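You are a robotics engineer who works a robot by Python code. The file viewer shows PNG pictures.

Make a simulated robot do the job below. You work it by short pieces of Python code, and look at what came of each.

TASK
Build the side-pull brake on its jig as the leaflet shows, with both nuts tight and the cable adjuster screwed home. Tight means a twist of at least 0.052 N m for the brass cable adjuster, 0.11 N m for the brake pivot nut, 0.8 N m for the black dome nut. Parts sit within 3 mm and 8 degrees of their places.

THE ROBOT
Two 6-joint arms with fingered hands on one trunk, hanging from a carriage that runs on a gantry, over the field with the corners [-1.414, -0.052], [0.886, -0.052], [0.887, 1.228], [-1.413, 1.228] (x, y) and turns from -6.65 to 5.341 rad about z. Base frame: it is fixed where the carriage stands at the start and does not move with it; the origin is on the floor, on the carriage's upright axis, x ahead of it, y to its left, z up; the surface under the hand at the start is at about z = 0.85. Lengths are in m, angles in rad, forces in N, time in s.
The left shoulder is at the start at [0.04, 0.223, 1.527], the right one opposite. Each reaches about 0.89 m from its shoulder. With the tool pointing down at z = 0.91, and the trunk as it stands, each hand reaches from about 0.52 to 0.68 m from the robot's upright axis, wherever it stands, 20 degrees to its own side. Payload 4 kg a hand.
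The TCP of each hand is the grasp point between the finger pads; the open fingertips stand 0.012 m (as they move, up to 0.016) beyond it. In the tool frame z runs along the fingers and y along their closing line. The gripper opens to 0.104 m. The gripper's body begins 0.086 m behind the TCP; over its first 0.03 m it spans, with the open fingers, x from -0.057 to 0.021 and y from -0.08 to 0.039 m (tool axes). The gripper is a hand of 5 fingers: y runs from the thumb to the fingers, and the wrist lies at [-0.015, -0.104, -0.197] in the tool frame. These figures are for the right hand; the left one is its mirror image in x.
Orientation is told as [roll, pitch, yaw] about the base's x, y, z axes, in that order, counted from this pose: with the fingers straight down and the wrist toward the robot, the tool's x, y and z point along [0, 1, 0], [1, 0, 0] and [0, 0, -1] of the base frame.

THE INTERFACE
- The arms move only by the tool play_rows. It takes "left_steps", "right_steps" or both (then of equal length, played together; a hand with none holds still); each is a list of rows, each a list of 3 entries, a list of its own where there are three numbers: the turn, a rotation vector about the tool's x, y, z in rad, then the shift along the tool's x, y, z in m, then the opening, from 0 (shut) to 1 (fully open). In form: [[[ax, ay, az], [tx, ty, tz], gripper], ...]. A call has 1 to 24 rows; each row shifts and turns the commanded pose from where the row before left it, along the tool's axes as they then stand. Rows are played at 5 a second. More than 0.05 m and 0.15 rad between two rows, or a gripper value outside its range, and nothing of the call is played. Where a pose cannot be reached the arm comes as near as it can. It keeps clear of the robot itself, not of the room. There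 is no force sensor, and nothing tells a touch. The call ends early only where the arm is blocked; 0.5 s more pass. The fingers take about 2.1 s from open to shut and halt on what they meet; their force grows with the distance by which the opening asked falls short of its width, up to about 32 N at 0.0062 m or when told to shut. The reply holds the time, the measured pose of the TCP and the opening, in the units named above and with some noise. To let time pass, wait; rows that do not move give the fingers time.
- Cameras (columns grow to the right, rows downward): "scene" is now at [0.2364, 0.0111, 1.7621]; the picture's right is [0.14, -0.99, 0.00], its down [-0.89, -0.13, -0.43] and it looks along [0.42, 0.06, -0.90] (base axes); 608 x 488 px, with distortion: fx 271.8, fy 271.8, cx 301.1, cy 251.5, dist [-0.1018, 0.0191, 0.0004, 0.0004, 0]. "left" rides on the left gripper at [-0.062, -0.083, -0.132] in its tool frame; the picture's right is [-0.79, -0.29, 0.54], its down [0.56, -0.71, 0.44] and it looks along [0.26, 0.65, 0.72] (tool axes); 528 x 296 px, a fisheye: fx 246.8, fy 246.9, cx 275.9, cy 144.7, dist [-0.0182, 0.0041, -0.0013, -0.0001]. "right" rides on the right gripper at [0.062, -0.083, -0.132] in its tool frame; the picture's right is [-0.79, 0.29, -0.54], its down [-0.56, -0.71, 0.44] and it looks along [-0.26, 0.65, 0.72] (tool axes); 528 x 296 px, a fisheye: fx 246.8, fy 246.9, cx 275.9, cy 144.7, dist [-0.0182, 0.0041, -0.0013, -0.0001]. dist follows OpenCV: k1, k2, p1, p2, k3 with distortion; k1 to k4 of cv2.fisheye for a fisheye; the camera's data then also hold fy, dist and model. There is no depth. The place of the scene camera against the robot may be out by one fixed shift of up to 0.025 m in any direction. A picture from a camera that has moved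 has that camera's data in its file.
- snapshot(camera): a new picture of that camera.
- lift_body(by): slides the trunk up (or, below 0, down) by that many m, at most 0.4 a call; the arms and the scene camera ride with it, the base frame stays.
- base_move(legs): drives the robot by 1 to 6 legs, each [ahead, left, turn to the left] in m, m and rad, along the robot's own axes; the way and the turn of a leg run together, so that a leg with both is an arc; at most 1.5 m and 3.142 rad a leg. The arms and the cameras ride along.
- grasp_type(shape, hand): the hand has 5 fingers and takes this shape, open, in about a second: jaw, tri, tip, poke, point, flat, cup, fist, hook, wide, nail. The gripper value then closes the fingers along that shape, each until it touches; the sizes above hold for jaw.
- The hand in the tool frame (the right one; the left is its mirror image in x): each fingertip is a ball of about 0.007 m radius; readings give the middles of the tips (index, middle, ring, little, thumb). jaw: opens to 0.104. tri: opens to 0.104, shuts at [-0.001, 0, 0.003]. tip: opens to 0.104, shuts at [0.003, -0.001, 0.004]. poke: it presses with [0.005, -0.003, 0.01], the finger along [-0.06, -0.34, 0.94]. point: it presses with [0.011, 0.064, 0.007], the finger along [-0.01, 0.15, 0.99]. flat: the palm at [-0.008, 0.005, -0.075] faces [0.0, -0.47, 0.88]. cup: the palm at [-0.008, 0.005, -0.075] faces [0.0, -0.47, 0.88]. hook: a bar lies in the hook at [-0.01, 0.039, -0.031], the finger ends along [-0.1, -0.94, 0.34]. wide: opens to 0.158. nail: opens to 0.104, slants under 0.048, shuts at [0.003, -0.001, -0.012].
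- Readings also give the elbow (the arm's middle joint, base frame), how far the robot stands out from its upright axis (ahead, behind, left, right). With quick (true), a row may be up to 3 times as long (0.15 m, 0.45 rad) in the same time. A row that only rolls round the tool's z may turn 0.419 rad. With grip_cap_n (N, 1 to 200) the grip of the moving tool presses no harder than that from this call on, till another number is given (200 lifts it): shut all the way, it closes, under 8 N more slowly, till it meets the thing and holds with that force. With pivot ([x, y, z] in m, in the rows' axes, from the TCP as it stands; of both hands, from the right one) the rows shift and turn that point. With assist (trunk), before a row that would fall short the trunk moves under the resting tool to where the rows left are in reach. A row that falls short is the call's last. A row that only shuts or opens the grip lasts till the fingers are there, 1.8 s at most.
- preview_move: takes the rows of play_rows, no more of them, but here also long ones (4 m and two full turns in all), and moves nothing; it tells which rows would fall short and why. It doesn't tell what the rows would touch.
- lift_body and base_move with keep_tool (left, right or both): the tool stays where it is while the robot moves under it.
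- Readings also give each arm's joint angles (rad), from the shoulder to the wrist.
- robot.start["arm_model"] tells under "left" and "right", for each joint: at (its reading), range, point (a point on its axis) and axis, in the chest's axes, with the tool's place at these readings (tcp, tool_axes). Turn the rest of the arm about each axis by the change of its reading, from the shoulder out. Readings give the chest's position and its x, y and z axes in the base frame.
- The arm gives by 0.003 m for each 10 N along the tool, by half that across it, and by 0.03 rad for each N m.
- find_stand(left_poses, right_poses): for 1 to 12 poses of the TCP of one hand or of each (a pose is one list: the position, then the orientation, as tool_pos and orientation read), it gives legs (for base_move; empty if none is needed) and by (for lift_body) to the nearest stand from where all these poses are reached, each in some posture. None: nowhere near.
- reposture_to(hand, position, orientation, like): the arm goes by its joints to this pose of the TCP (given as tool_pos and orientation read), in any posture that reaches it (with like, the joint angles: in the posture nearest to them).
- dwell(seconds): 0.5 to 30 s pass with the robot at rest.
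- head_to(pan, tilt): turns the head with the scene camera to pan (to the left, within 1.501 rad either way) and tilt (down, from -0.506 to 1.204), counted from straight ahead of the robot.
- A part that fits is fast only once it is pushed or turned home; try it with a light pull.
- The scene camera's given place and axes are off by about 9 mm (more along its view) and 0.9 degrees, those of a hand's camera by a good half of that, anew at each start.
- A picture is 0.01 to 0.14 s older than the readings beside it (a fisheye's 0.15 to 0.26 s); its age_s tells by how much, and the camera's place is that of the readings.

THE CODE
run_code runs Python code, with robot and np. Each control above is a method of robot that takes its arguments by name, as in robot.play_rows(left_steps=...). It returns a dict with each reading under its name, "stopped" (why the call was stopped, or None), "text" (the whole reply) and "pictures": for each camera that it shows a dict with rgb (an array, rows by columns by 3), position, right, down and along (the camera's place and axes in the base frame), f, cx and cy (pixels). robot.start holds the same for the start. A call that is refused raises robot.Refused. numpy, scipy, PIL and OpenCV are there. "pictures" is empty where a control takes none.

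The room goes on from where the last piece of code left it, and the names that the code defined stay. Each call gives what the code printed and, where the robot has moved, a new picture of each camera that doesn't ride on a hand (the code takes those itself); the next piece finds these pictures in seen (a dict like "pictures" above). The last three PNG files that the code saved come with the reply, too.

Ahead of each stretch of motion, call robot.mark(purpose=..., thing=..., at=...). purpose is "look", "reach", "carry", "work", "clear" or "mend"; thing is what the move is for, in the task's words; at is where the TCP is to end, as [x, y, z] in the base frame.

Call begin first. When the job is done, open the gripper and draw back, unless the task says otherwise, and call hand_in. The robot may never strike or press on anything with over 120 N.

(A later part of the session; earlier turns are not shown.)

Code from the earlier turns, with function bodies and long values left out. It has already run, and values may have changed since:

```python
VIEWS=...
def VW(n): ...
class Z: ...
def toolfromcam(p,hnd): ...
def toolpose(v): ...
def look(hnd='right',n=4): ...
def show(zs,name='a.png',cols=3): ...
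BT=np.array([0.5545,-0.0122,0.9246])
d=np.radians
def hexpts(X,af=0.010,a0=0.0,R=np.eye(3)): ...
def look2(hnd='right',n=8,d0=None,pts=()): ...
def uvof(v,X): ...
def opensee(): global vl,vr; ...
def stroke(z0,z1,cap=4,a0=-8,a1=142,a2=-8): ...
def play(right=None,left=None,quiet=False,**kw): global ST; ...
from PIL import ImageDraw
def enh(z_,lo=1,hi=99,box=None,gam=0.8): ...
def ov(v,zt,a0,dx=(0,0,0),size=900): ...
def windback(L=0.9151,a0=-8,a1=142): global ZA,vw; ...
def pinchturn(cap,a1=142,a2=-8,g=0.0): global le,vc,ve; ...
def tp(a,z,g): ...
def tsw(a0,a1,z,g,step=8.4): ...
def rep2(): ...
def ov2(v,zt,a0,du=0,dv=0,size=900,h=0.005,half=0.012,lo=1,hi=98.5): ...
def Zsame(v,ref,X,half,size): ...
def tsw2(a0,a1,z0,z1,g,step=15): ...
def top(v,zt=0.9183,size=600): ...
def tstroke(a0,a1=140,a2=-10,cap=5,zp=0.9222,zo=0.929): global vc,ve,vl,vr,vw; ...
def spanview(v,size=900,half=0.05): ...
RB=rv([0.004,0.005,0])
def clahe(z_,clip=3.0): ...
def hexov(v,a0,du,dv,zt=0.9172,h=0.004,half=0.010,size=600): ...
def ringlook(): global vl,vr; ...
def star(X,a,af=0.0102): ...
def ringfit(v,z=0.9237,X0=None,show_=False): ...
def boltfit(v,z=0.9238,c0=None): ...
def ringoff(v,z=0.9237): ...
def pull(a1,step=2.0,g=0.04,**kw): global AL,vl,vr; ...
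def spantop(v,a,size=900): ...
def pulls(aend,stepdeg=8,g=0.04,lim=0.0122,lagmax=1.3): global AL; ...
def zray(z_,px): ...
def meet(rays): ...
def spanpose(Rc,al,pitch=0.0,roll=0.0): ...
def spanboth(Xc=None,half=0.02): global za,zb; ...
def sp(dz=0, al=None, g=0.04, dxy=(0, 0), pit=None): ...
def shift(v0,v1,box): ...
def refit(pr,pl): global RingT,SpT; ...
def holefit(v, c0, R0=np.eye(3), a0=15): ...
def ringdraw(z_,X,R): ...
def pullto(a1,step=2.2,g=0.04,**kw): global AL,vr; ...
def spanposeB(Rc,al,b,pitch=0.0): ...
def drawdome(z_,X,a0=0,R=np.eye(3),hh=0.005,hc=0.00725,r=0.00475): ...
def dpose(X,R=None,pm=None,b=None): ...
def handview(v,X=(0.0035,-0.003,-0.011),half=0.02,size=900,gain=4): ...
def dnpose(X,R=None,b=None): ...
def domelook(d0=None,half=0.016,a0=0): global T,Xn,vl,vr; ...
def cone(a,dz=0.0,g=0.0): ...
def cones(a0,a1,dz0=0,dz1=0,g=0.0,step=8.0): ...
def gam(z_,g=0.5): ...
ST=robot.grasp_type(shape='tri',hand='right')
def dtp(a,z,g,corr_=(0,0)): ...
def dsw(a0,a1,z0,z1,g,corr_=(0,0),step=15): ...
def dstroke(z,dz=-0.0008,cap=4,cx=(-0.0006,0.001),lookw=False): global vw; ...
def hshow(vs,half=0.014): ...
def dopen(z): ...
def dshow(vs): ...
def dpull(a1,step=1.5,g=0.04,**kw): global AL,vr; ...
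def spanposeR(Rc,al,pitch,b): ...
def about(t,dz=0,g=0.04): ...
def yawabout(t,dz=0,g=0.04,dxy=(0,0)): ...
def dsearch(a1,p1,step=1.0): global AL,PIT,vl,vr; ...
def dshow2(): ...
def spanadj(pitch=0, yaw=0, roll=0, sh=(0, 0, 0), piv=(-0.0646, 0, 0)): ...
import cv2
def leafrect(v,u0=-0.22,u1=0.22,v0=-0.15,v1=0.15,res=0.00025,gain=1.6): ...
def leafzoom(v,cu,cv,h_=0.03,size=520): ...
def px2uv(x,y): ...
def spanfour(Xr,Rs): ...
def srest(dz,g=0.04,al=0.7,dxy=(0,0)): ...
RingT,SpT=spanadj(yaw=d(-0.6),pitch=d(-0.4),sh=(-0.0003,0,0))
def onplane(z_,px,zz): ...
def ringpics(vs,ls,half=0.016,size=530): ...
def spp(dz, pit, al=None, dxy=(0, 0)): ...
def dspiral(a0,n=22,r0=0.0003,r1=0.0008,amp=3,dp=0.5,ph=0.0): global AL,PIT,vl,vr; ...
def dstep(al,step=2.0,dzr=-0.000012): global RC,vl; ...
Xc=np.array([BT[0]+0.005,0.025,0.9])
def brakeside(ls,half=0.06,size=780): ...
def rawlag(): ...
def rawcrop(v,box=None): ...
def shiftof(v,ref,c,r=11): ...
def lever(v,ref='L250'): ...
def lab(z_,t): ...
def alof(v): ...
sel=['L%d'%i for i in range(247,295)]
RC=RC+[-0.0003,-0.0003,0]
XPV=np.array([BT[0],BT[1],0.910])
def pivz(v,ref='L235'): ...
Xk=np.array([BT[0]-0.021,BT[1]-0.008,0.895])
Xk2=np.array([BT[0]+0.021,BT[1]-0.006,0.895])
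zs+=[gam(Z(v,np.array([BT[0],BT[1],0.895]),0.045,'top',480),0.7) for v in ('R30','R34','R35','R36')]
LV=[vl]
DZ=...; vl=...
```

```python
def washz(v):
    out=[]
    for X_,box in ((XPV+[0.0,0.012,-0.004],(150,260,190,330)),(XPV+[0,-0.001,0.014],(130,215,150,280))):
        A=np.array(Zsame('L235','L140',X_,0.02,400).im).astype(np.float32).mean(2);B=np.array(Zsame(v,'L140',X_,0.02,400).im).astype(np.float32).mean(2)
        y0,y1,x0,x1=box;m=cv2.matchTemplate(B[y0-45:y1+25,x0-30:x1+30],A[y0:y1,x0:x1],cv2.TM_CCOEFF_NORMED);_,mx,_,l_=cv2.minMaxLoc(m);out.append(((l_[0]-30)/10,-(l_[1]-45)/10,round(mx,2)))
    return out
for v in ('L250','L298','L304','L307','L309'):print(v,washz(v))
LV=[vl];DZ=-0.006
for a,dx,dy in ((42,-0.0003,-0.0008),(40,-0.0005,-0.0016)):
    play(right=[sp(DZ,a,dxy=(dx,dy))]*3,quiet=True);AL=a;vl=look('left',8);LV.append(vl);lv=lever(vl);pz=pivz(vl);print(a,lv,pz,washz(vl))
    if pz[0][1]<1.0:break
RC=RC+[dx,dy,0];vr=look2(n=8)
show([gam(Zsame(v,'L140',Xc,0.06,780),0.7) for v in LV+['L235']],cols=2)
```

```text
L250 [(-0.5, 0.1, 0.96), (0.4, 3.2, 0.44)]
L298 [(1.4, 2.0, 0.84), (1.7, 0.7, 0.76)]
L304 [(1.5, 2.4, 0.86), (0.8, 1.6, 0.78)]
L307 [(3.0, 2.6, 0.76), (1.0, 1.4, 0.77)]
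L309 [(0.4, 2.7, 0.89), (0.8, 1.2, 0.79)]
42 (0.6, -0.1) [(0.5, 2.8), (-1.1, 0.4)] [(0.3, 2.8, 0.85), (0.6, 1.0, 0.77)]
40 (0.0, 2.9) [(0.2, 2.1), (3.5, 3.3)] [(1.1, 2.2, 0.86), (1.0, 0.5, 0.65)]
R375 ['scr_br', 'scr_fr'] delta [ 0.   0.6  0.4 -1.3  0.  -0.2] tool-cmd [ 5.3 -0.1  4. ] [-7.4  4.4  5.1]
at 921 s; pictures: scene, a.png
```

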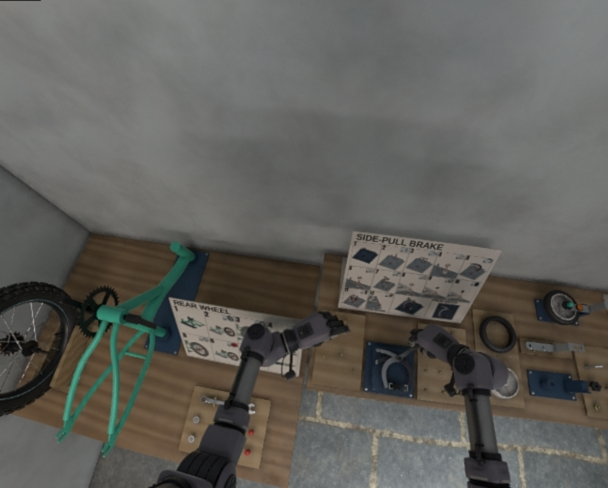

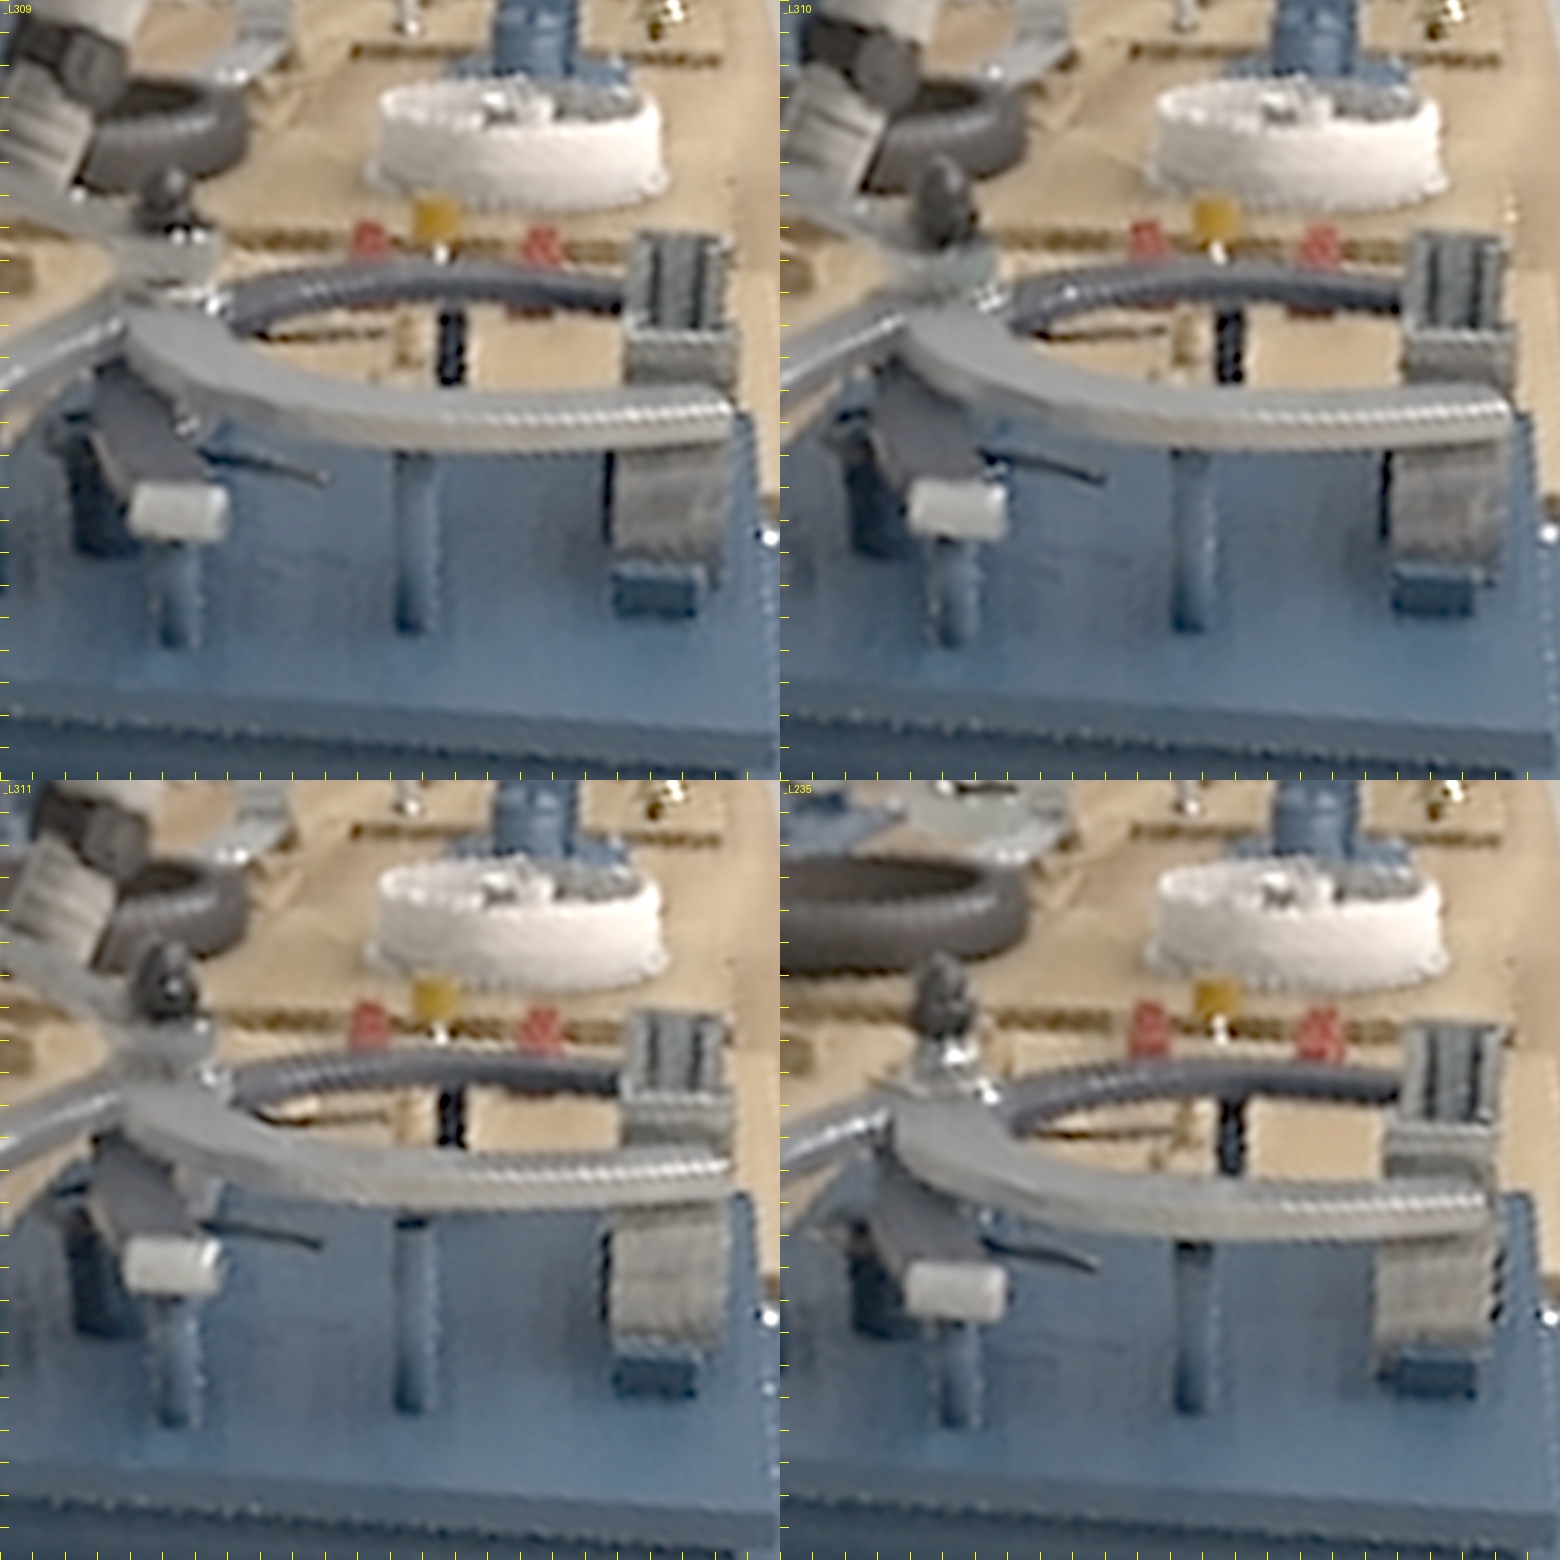

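```python
Xk=np.array([BT[0],BT[1],0.8914])
zs=[]
for v in ('R5','R8','R12','R15'):
    z_=enh(Z(v,Xk,0.013,'side',480),0.5,99.5);z_.d=ImageDraw.Draw(z_.im)
    for dz,c in ((0,(255,0,0)),(-0.002,(0,255,0)),(-0.004,(255,255,0))):z_.line(hexpts(Xk+[0,0,dz],0.0135,0),c)
    zs.append(z_)
zs+=[enh(Z(v,Xk,0.013,'side',480),0.5,99.5) for v in ('R5','R8','R12','R15')]
Xt=np.array([0.4491,-0.0531,0.887])
zs+=[enh(Z(v,Xt,0.013,'side',480),0.5,99.5) for v in ('R3','R5','R8','R12','L3','L5','R13','R14')]
show(zs,cols=4)
```

```text
at 921 s; pictures: a.png
```

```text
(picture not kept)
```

```python
RC=RC+[0.0005,0.0010,0];LV=[vl]
play(right=[sp(DZ,42),sp(DZ,44)],quiet=True)
for a in (45,46.3,47.6,49):
    play(right=[sp(DZ,a)]*3,quiet=True);AL=a;vl=look('left',8);LV.append(vl);lv=lever(vl);pz=pivz(vl);w_=washz(vl);print(a,lv,pz,w_,np.array(ST['right_fingertips'])[[0,1,4],1])
    if w_[0][1]<1.2:break
vr=look2(n=8)
show([gam(Zsame(v,'L140',Xc,0.06,640),0.7) for v in LV+['L235']],cols=3)
```

```text
45 (3.2, 0.5) [(0.2, 2.5), (1.0, 0.8)] [(0.9, 2.7, 0.83), (0.7, 1.4, 0.68)] [ 0.0113  0.0091 -0.0088]
46.3 (3.0, 0.2) [(0.1, 2.7), (-0.5, 0.1)] [(0.5, 2.8, 0.79), (0.5, 1.6, 0.68)] [ 0.0113  0.0091 -0.0088]
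47.6 (3.0, 0.1) [(0.1, 3.1), (1.6, 0.7)] [(0.6, 3.1, 0.84), (0.4, 1.4, 0.75)] [ 0.0113  0.0091 -0.0088]
49 (3.1, 0.5) [(-0.1, 2.6), (2.1, 1.2)] [(0.4, 2.8, 0.81), (0.6, 1.6, 0.69)] [ 0.0113  0.0091 -0.0088]
R376 ['scr_br', 'scr_fr'] delta [ 0.1  0.  -0.4 -0.   0.2  0. ] tool-cmd [ 4.3 -0.1  3.4] [-8.1  0.3  2. ]
at 925 s; pictures: scene, a.png
```

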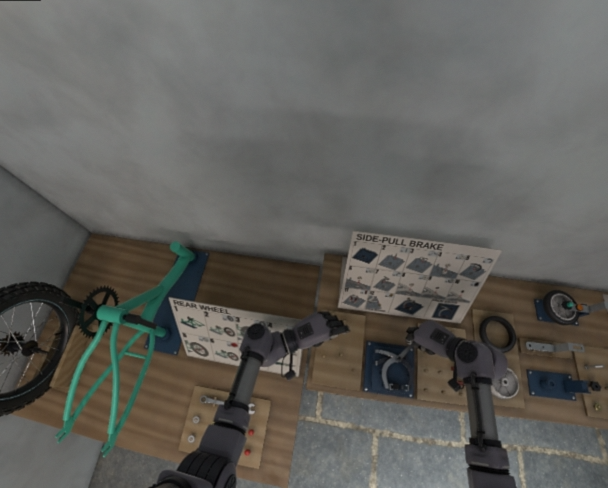

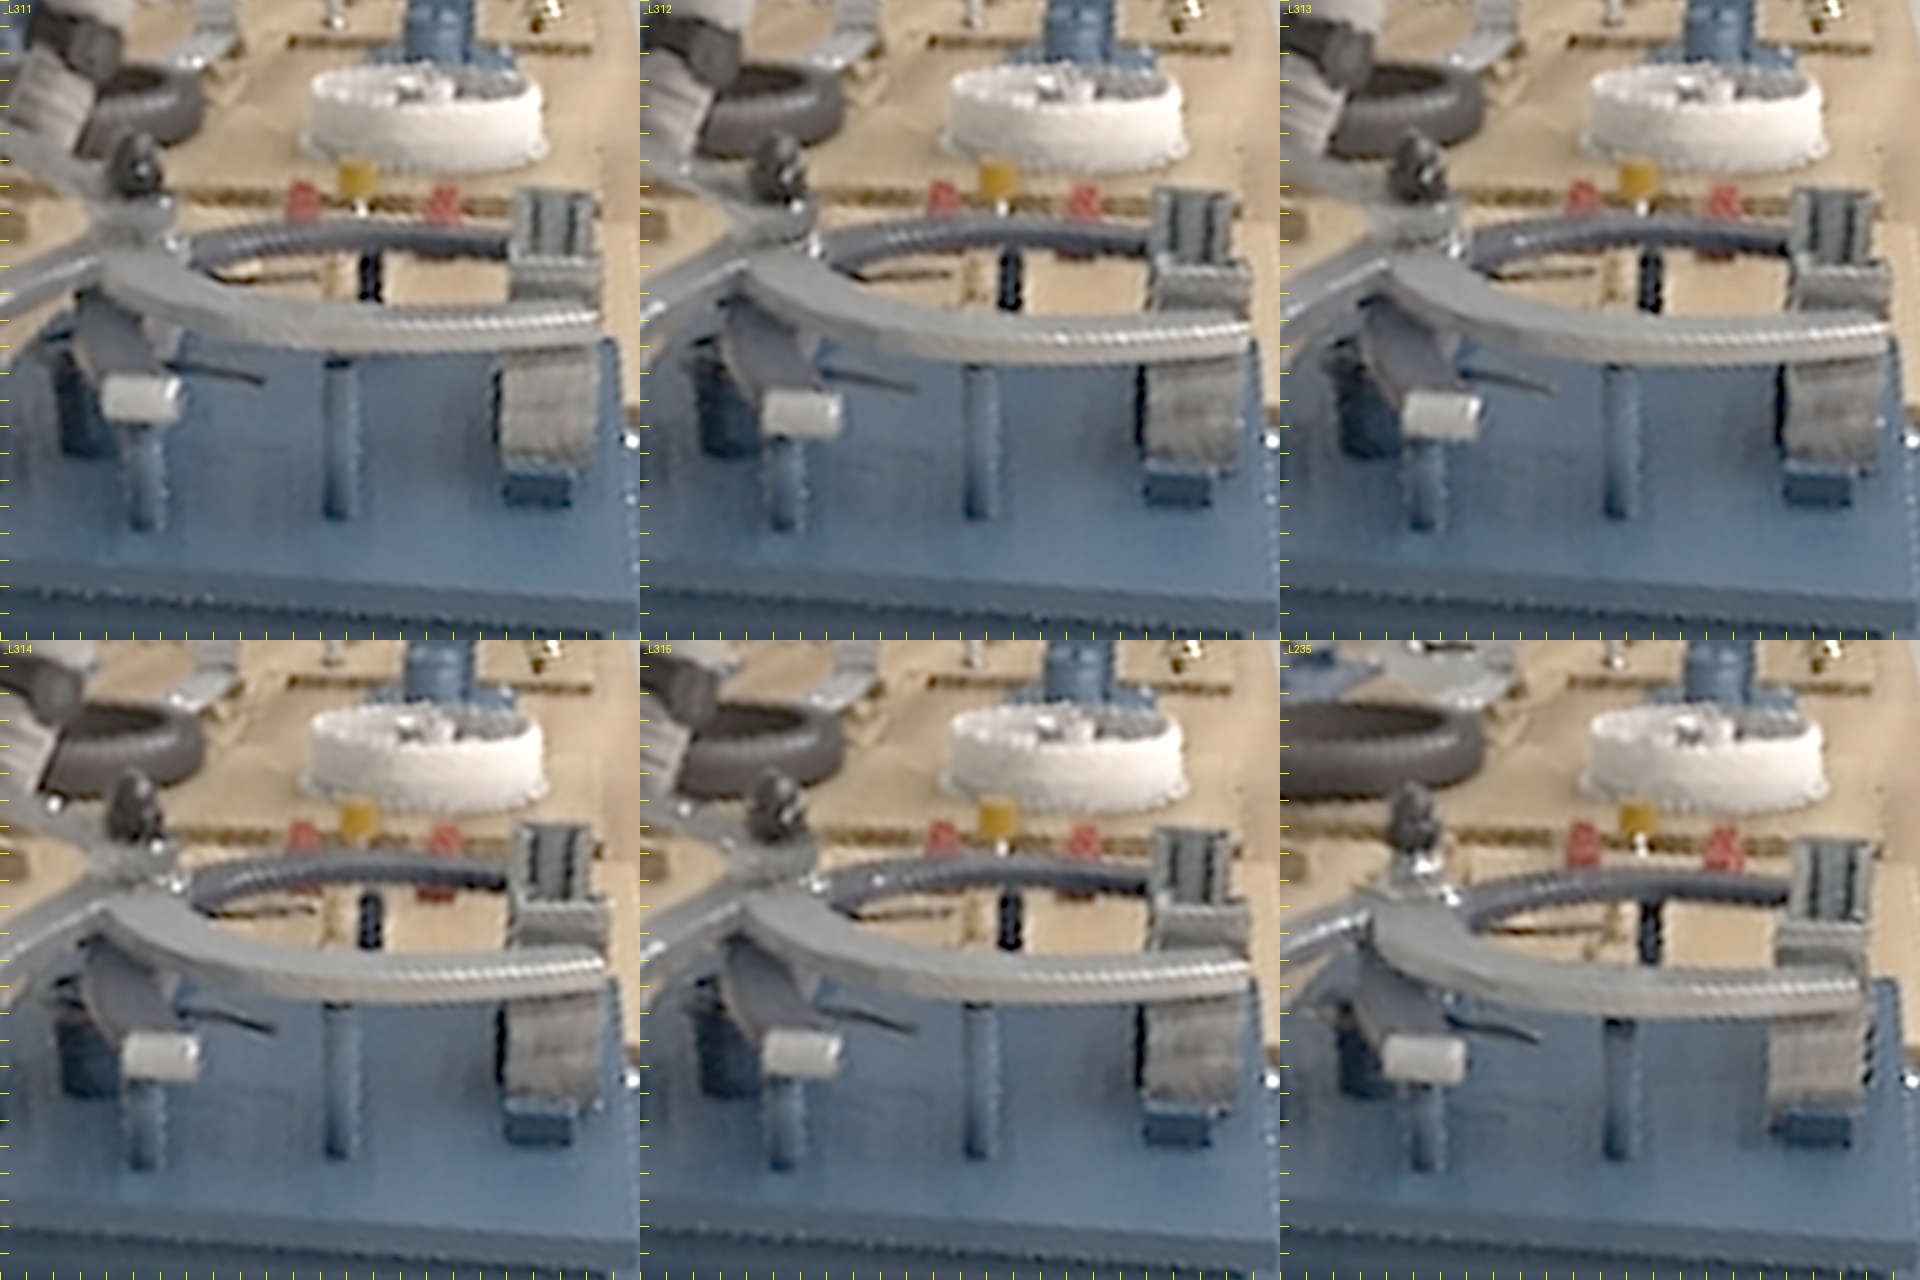

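```python
Xk=np.array([BT[0]+0.005,BT[1]+0.025,0.907])
def topv(v,dz=0,half=0.075,size=640,X=Xk):
    z_=gam(Z(v,X+[0,0,dz],half,'top',size),0.7);return z_
show([topv('R321'),topv('R323'),topv('R369',0.0015),topv('R374',0.002),topv('R375',0.002),topv('R376',0.0025)],cols=3)
```

```text
at 925 s; pictures: a.png
```

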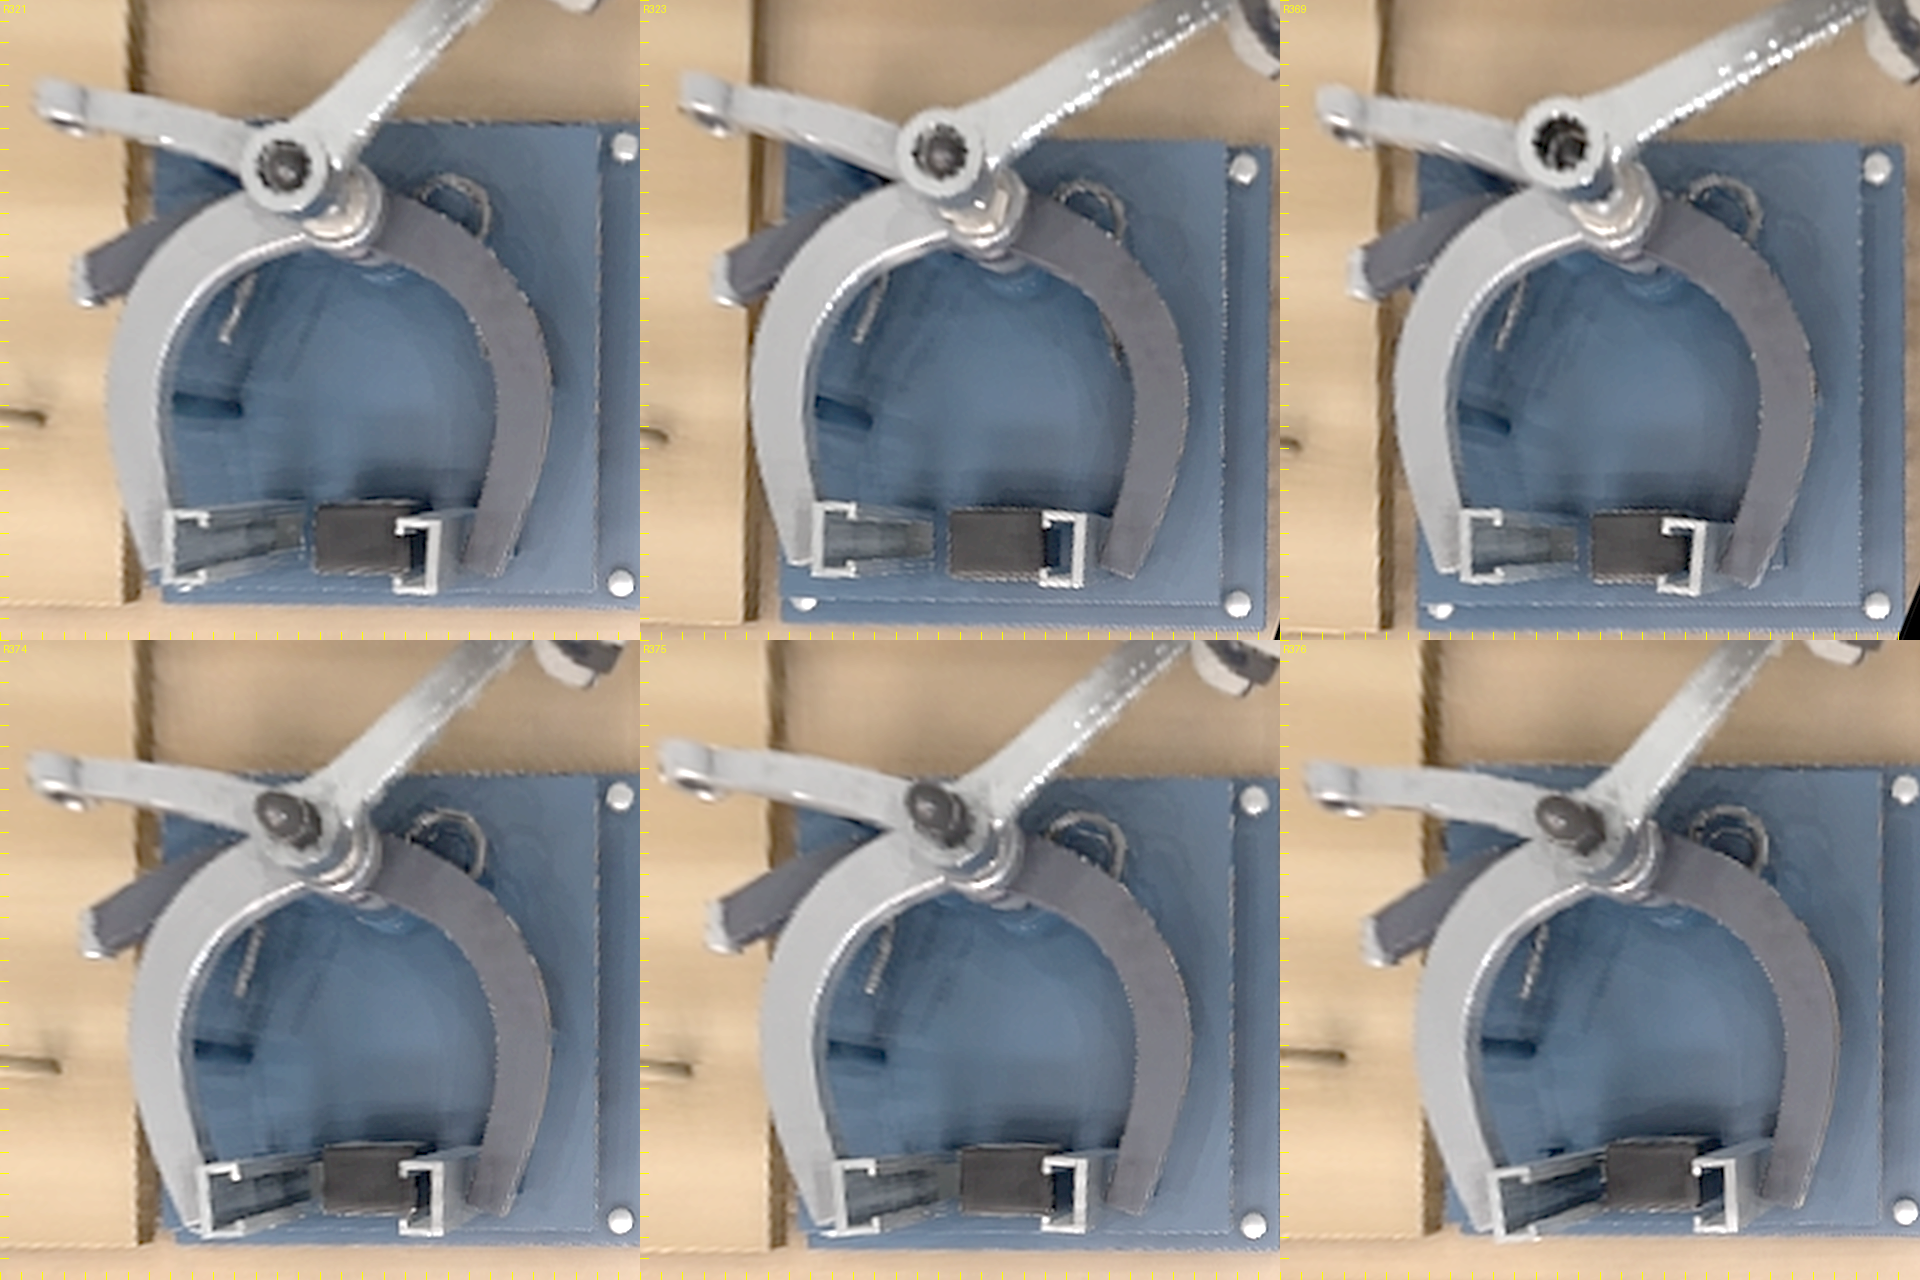

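```python
XB_=np.array([BT[0]+0.0003,BT[1]+0.0003,0.9224])
zs=[enh(Z(v,XB_+[0,0,0.004],0.010,'side',480),0.5,99.5,gam=0.55) for v in ('R372','R374','R375','R376')]
for a in (25,35,45,55):
    z_=enh(Z('R376',XB_+[0,0,0.004],0.010,'side',480),0.5,99.5,gam=0.55);z_.d=ImageDraw.Draw(z_.im);zs.append(lab(drawdome(z_,XB_,d(a-30)),str(a)))
zs+=[enh(Zsame(v,'L140',XB_+[0,0,0.002],0.010,480),0.5,99.5,gam=0.55) for v in ('L298','L311','L313','L315')]
show(zs,cols=4)
```

```text
at 925 s; pictures: a.png
```

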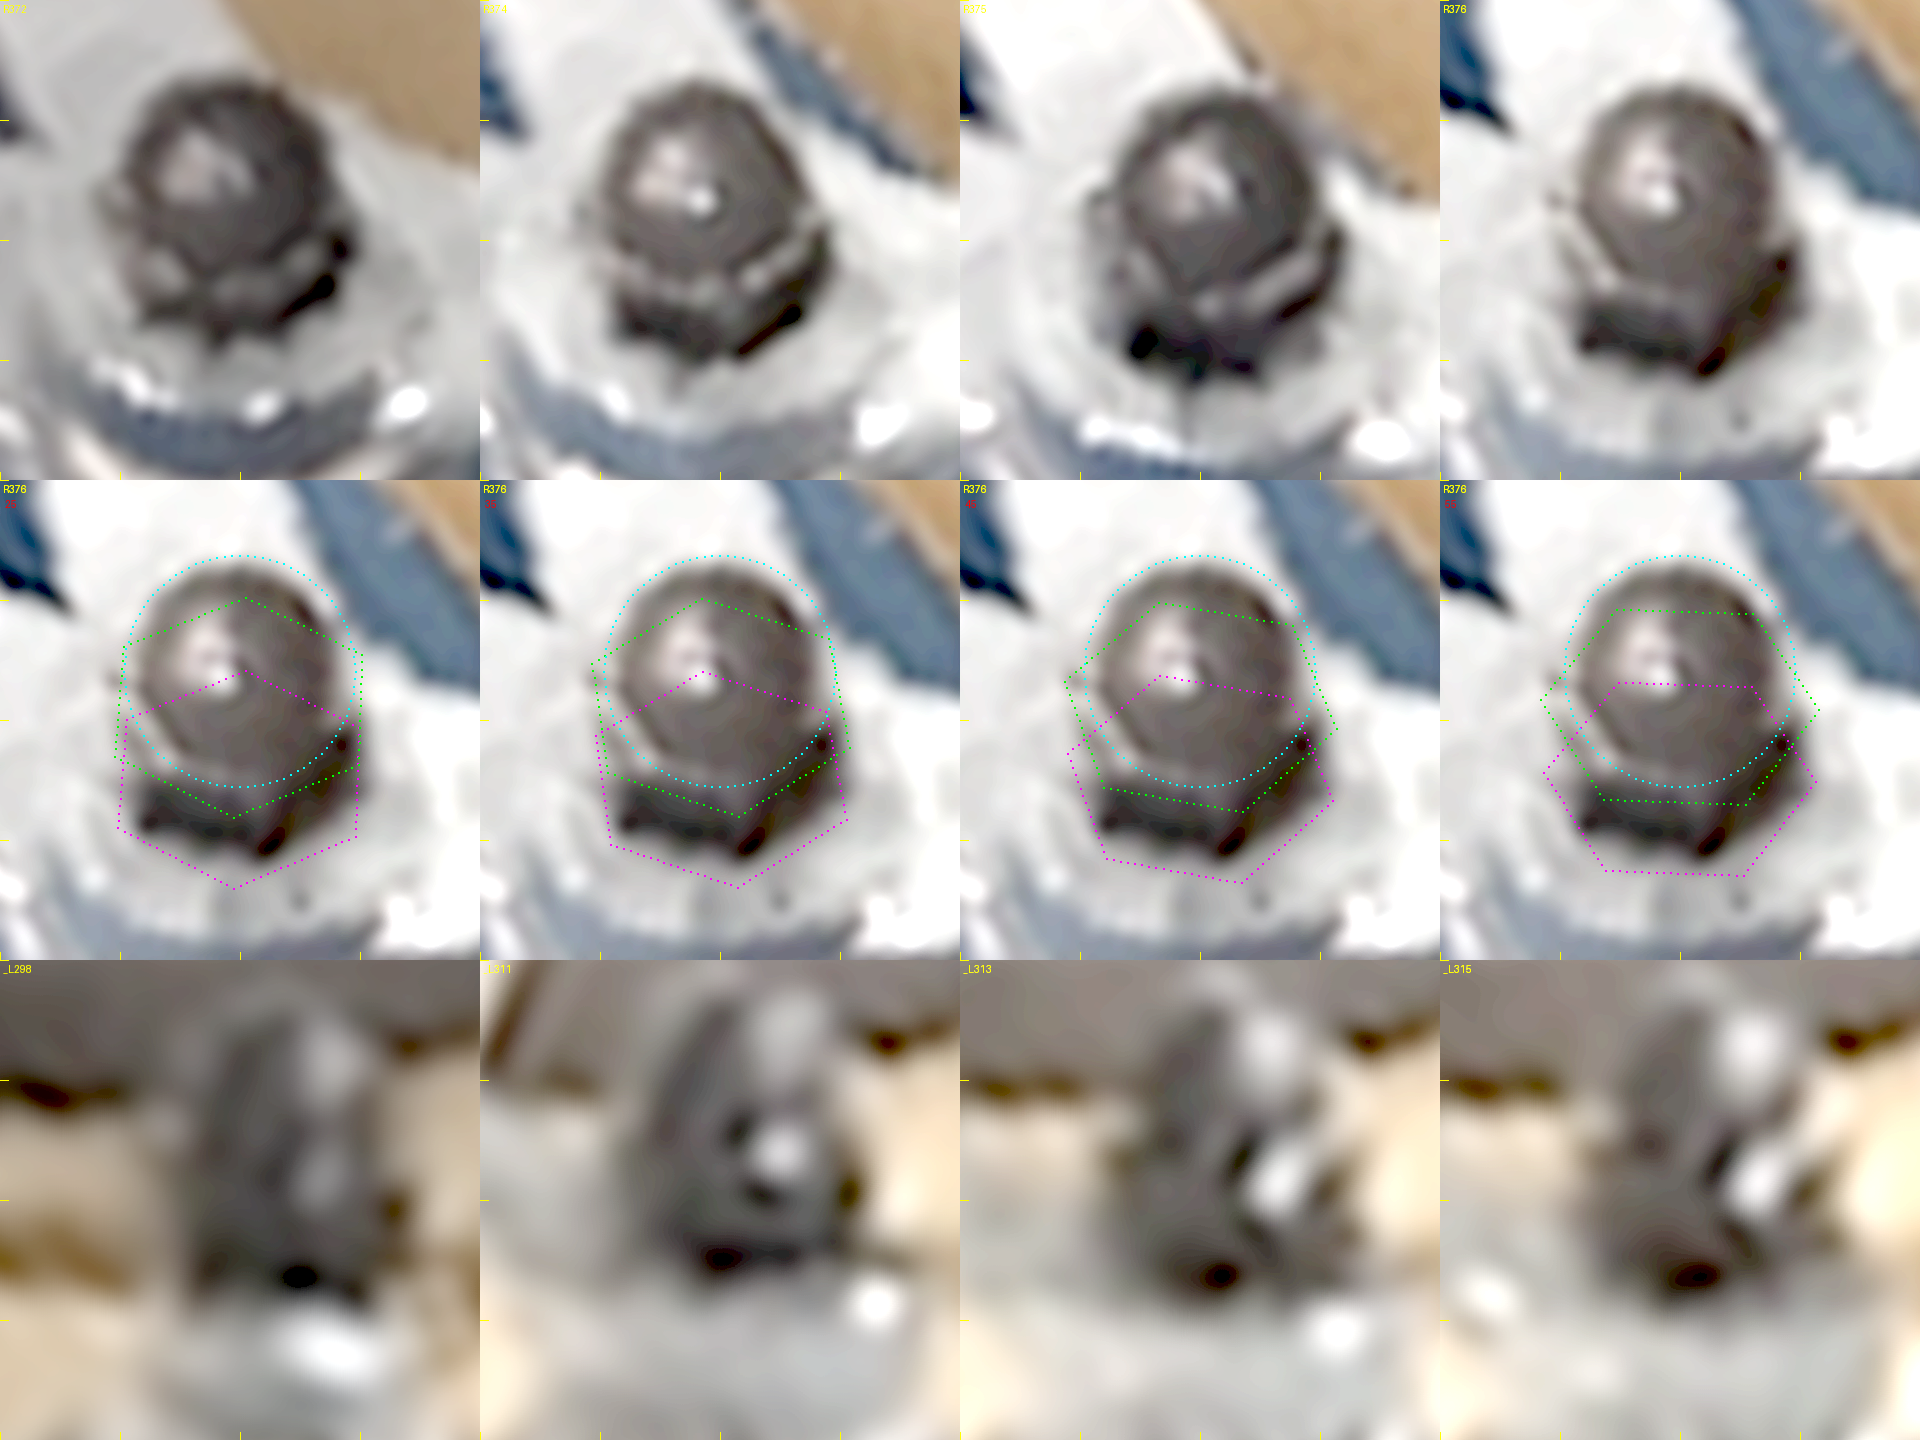

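```python
LV=[vl]
for a in (53,56,58.5,61,63.5,66,68):
    play(right=[sp(DZ,(a+AL)/2)]+[sp(DZ,a)]*2,quiet=True);AL=a;vl=look('left',8);LV.append(vl);lv=lever(vl);pz=pivz(vl);w_=washz(vl);print(a,lv,pz,w_,np.array(ST['right_fingertips'])[[0,1,4],1])
    if w_[0][1]<1.4:break
vr=look2(n=8)
show([gam(Zsame(v,'L140',Xc,0.06,640),0.7) for v in LV+['L235']],cols=3)
```

```text
53 (3.1, -0.4) [(0.1, 3.0), (0.1, 0.1)] [(0.7, 3.1, 0.86), (0.6, 1.2, 0.77)] [ 0.0113  0.0091 -0.0088]
56 (2.6, 0.0) [(-0.3, 3.3), (-0.1, 0.2)] [(1.8, 3.5, 0.81), (0.4, 0.5, 0.77)] [ 0.0113  0.0091 -0.0088]
58.5 (2.8, -0.3) [(-0.7, 3.3), (0.0, 0.0)] [(0.4, 3.3, 0.8), (0.2, 0.9, 0.75)] [ 0.0113  0.0091 -0.0088]
61 (2.3, -0.3) [(-4.9, -1.5), (-0.1, 0.2)] [(-0.5, 3.9, 0.76), (-0.8, 2.0, 0.71)] [ 0.0113  0.0091 -0.0088]
63.5 (2.6, -0.5) [(-4.6, -1.4), (0.2, 0.2)] [(0.0, 4.1, 0.84), (0.5, -0.1, 0.69)] [ 0.0113  0.0091 -0.0088]
66 (2.9, -0.9) [(0.2, 4.0), (-1.9, -1.0)] [(0.4, 3.9, 0.84), (-0.6, 1.7, 0.67)] [ 0.0113  0.0091 -0.0088]
68 (2.9, -1.2) [(-4.1, -1.0), (-1.0, -0.7)] [(0.9, 4.2, 0.8), (0.6, -0.3, 0.71)] [ 0.0111  0.0082 -0.0099]
R377 ['scr_bl', 'scr_br', 'scr_fr'] delta [ 0.9  0.4  0.3  1.2  1.  -1.2] tool-cmd [4.4 1.6 2.8] [-4.   6.   1.4]
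at 930 s; pictures: scene, a.png
```

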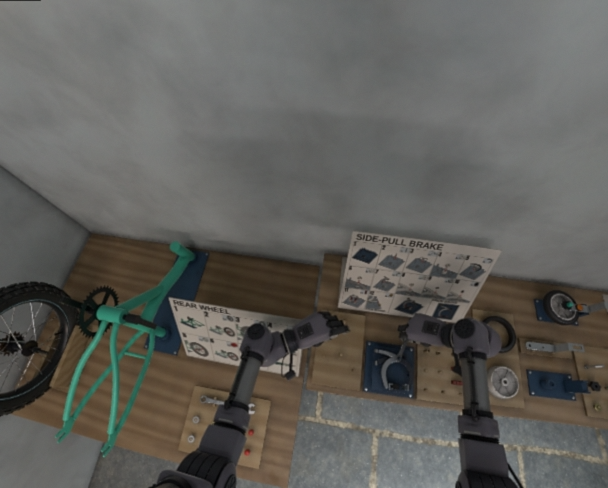

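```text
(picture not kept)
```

```python
for i in list(range(255,300)):
    v='R%d'%i
    if v not in VIEWS:continue
    p=VIEWS[v][1];pp,RR=toolpose(v);a,b=toolfromcam(p,'right')
    al=np.degrees(np.arctan2(*(RB.T@p['cmd'][1]@SpT)[[1,0],0]))
    e=(pp-p['cmd'][0])*1000;m=(a-p['cmd'][0])*1000;T_=np.array(p['tips'])
    print(v,round(al),'g',round(p['cmd'][2],2),'z',round(p['cmd'][0][2],4),'vis',e.round(1),'read',m.round(1),'tips y',(T_[[0,1,4],1]*1000).round(1),'z',(T_[[0,1,4],2]*1000).round(1))
sel=['L%d'%i for i in range(199,247)]
show([gam(Zsame(v,'L140',BT+[0,0,-0.008],0.016,240),0.7) for v in sel],cols=8)
```

```text
Traceback (most recent call last):
  File "code492", line 7, in <module>
    print(v,round(al),'g',round(p['cmd'][2],2),'z',round(p['cmd'][0][2],4),'vis',e.round(1),'read',m.round(1),'tips y',(T_[[0,1,4],1]*1000).round(1),'z',(T_[[0,1,4],2]*1000).round(1))
                                ~~~~~~~~^^^
IndexError: tuple index out of range
at 930 s; pictures: none, as the robot has not moved
```

```python
for i in list(range(255,300)):
    v='R%d'%i
    if v not in VIEWS:continue
    p=VIEWS[v][1];pp,RR=toolpose(v);a,b=toolfromcam(p,'right')
    al=np.degrees(np.arctan2(*(RB.T@p['cmd'][1]@SpT)[[1,0],0]))
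    e=(pp-p['cmd'][0])*1000;m=(a-p['cmd'][0])*1000;T_=np.array(p['tips'])
    print(v,round(al),'z',round(p['cmd'][0][2],4),'vis',e.round(1),'read',m.round(1),'tips y',(T_[[0,1,4],1]*1000).round(1),'z',(T_[[0,1,4],2]*1000).round(1))
sel=['L%d'%i for i in range(199,247)]
show([gam(Zsame(v,'L140',BT+[0,0,-0.008],0.016,240),0.7) for v in sel],cols=8)
```

```text
R255 49 z 0.9278 vis [5.1 1.  0.2] read [5.  0.5 2. ] tips y [ 9.7  9.9 -9.8] z [3.  4.6 2.6]
R256 45 z 0.9278 vis [5.4 0.9 0.1] read [5.6 2.6 1.8] tips y [  9.7   9.  -10.3] z [3.  2.9 1.2]
R257 41 z 0.9278 vis [ 5.7 -0.4 -0.7] read [4.8 0.8 0.6] tips y [  9.7   9.6 -10.3] z [3.  2.7 1.2]
R258 37 z 0.9279 vis [ 6.3 -0.5 -0.7] read [ 5.8  1.2 -0.2] tips y [  9.7   9.6 -10.3] z [3.  2.7 1.2]
R259 33 z 0.9279 vis [ 6.6 -1.2  0.2] read [7.  0.3 0.2] tips y [ 9.7  9.6 -9.9] z [3.  2.7 1.8]
R260 29 z 0.9279 vis [ 7.2 -0.8  1.5] read [ 6.6 -0.7  1.5] tips y [ 9.7  9.6 -9.4] z [3.  2.7 1.4]
R261 25 z 0.928 vis [ 7.5 -1.4  1.9] read [ 6.1 -0.8  1.6] tips y [10.2  9.6 -9.4] z [3.3 2.7 1.4]
R262 21 z 0.928 vis [ 7.8 -1.9  2.1] read [ 6.8 -1.8  2.1] tips y [10.2 11.6 -9.4] z [3.3 4.  1.4]
R263 17 z 0.928 vis [ 8.6 -3.2  1.9] read [ 7.2 -2.7  1.7] tips y [10.2 11.6 -9.4] z [3.3 4.  1.4]
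R264 13 z 0.9281 vis [ 7.7 -2.7  2.1] read [ 6.7 -2.4  2. ] tips y [10.2 11.6 -8.4] z [3.3 4.  2.3]
R265 9 z 0.9282 vis [ 7.3 -3.4  1.1] read [ 7.  -2.2  1.4] tips y [10.2 11.6 -8.4] z [3.3 4.  2.3]
R266 5 z 0.9283 vis [ 6.4 -3.3  1.2] read [ 5.8 -2.1  2.8] tips y [10.2 11.6 -8.4] z [3.3 4.  2.3]
R267 -1 z 0.9284 vis [ 3.8 -1.   1.5] read [4.1 0.8 2.8] tips y [ 9.7  9.8 -9.6] z [3.3 3.2 3.1]
R268 -7 z 0.9285 vis [ 5.1 -1.5  0.6] read [ 7.4 -1.5  1.4] tips y [ 9.7  9.8 -9.6] z [3.3 3.2 3.1]
R269 -13 z 0.9286 vis [ 5.  -2.3  0.9] read [ 7.1 -0.2  1.3] tips y [ 9.7  9.8 -9.6] z [3.3 3.2 3.1]
R270 -19 z 0.9287 vis [ 4.9 -2.6  0.5] read [ 6.  -1.9  0.3] tips y [ 9.7  9.8 -9.6] z [3.3 3.2 3.1]
R271 -25 z 0.9288 vis [ 3.7 -1.3  0.8] read [ 4.9 -0.1  1. ] tips y [ 9.7  9.8 -9.6] z [3.3 3.2 3.1]
R272 37 z 0.9439 vis [ 6.6 -1.8  0.7] read [ 5.5 -0.8  0.5] tips y [  9.2   8.6 -10.4] z [4.  3.7 3.6]
R273 -12 z 0.9381 vis [ 5.2 -1.7  1.5] read [ 6.8 -0.5  2.1] tips y [ 18.2  19.1 -18.8] z [3.1 3.9 3.3]
R274 -8 z 0.9118 vis [ 4.2 -2.   0.8] read [ 4.8 -1.4  1. ] tips y [ 16.3  15.6 -16.6] z [4.2 4.3 3.3]
R275 -8 z 0.9124 vis [ 4.4 -2.   0.5] read [ 5.  -0.9  0.7] tips y [ 7.9  6.  -3.9] z [ 1.5  1.1 -0.4]
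R276 -8 z 0.9259 vis [ 4.7 -1.6  0.8] read [ 6.  -0.7  1.2] tips y [ 6.8  7.4 -9.2] z [4.7 3.7 3.4]
R277 -8 z 0.915 vis [ 4.4 -2.6  1.6] read [ 6.  -0.9  2.4] tips y [ 14.9  14.4 -16.8] z [4.2 3.4 2.5]
R278 -8 z 0.915 vis [ 4.4 -2.1  1.6] read [ 6.1 -1.1  2.3] tips y [ 10.   10.2 -10. ] z [2.7 4.3 1.3]
R279 -8 z 0.93 vis [ 4.2 -1.1  1.6] read [ 5.2 -0.2  2. ] tips y [ 10.   10.2 -10. ] z [2.7 4.3 1.3]
R280 -11 z 0.9345 vis [ 4.3 -1.7  0.1] read [ 4.7 -0.6  1.2] tips y [ 10.   10.2 -10. ] z [2.7 4.3 1.3]
R281 -5 z 0.954 vis [ 5.  -0.7  0.5] read [ 6.3 -0.2  1.3] tips y [ 10.    9.6 -10. ] z [2.7 2.8 1.3]
R282 49 z 0.9406 vis [5.1 0.6 1.1] read [4.2 0.4 1.7] tips y [ 10.    9.5 -10. ] z [2.7 2.7 3. ]
R283 49 z 0.9406 vis [5.1 0.6 1.1] read [4.2 0.4 1.7] tips y [ 10.    9.5 -10. ] z [2.7 2.7 3. ]
R284 49 z 0.9326 vis [4.9 0.1 0.9] read [5.1 0.1 1.3] tips y [ 10.    9.6 -10.6] z [2.7 4.  1.6]
R285 46 z 0.9326 vis [ 4.9 -0.8  1.2] read [ 3.7 -1.   2.3] tips y [ 10.    9.6 -10.6] z [2.7 4.  1.6]
R286 43 z 0.9326 vis [ 4.7 -0.1  1.6] read [ 5.  -0.6  2.7] tips y [ 10.    9.6 -10.6] z [2.7 4.  1.6]
R287 40 z 0.9327 vis [ 4.7 -1.5  1.2] read [ 5.1 -0.6  2.3] tips y [ 10.    9.6 -10.6] z [2.7 4.  1.6]
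R288 37 z 0.9327 vis [ 4.1 -1.   2. ] read [ 3.1 -0.9  3.7] tips y [ 10.    9.6 -10.6] z [2.7 4.  1.6]
R289 34 z 0.9327 vis [ 5.2 -0.5  1.1] read [5.6 0.  1.5] tips y [ 10.    9.6 -10.6] z [2.7 4.  1.6]
R290 31 z 0.9327 vis [4.7 0.  1.3] read [ 5.4 -0.8  1.6] tips y [ 10.    9.6 -10.6] z [2.7 4.  1.6]
R291 28 z 0.9327 vis [ 4.1 -1.3  1.8] read [ 4.5 -0.3  2.5] tips y [ 10.    9.6 -10.6] z [2.7 4.  1.6]
R292 25 z 0.9327 vis [ 5.  -0.1  2.8] read [ 4.7 -0.7  3.2] tips y [ 10.    8.7 -11.3] z [2.7 3.8 1.9]
R293 25 z 0.9327 vis [ 5.  -0.1  2.8] read [ 4.7 -0.7  3.2] tips y [ 10.    8.7 -11.3] z [2.7 3.8 1.9]
R294 23 z 0.9327 vis [ 4.9 -0.9  1.9] read [ 4.4 -0.7  1.8] tips y [ 10.    8.7 -11.4] z [2.7 3.8 1.9]
R295 20 z 0.9327 vis [ 4.4 -0.1  2. ] read [3.7 1.1 1.4] tips y [ 10.    8.7 -11.4] z [2.7 3.8 1.9]
R296 18 z 0.9327 vis [ 4.6 -1.1  1. ] read [ 4.1 -0.5  1.1] tips y [ 10.    8.7 -10.9] z [2.7 3.8 2.2]
R297 20 z 0.9327 vis [ 4.9 -0.5  0.9] read [3.4 0.1 2.2] tips y [ 10.    8.7 -10.9] z [2.7 3.8 2.2]
R298 23 z 0.9327 vis [ 5.1 -0.1  1.3] read [5.  0.6 2.4] tips y [ 10.    8.7 -10.9] z [2.7 3.8 2.2]
R299 23 z 0.9607 vis [ 4.4 -0.4  1.2] read [ 4.2 -0.   2. ] tips y [  9.2   8.7 -10.3] z [2.7 3.8 3.1]
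at 930 s; pictures: a.png
```

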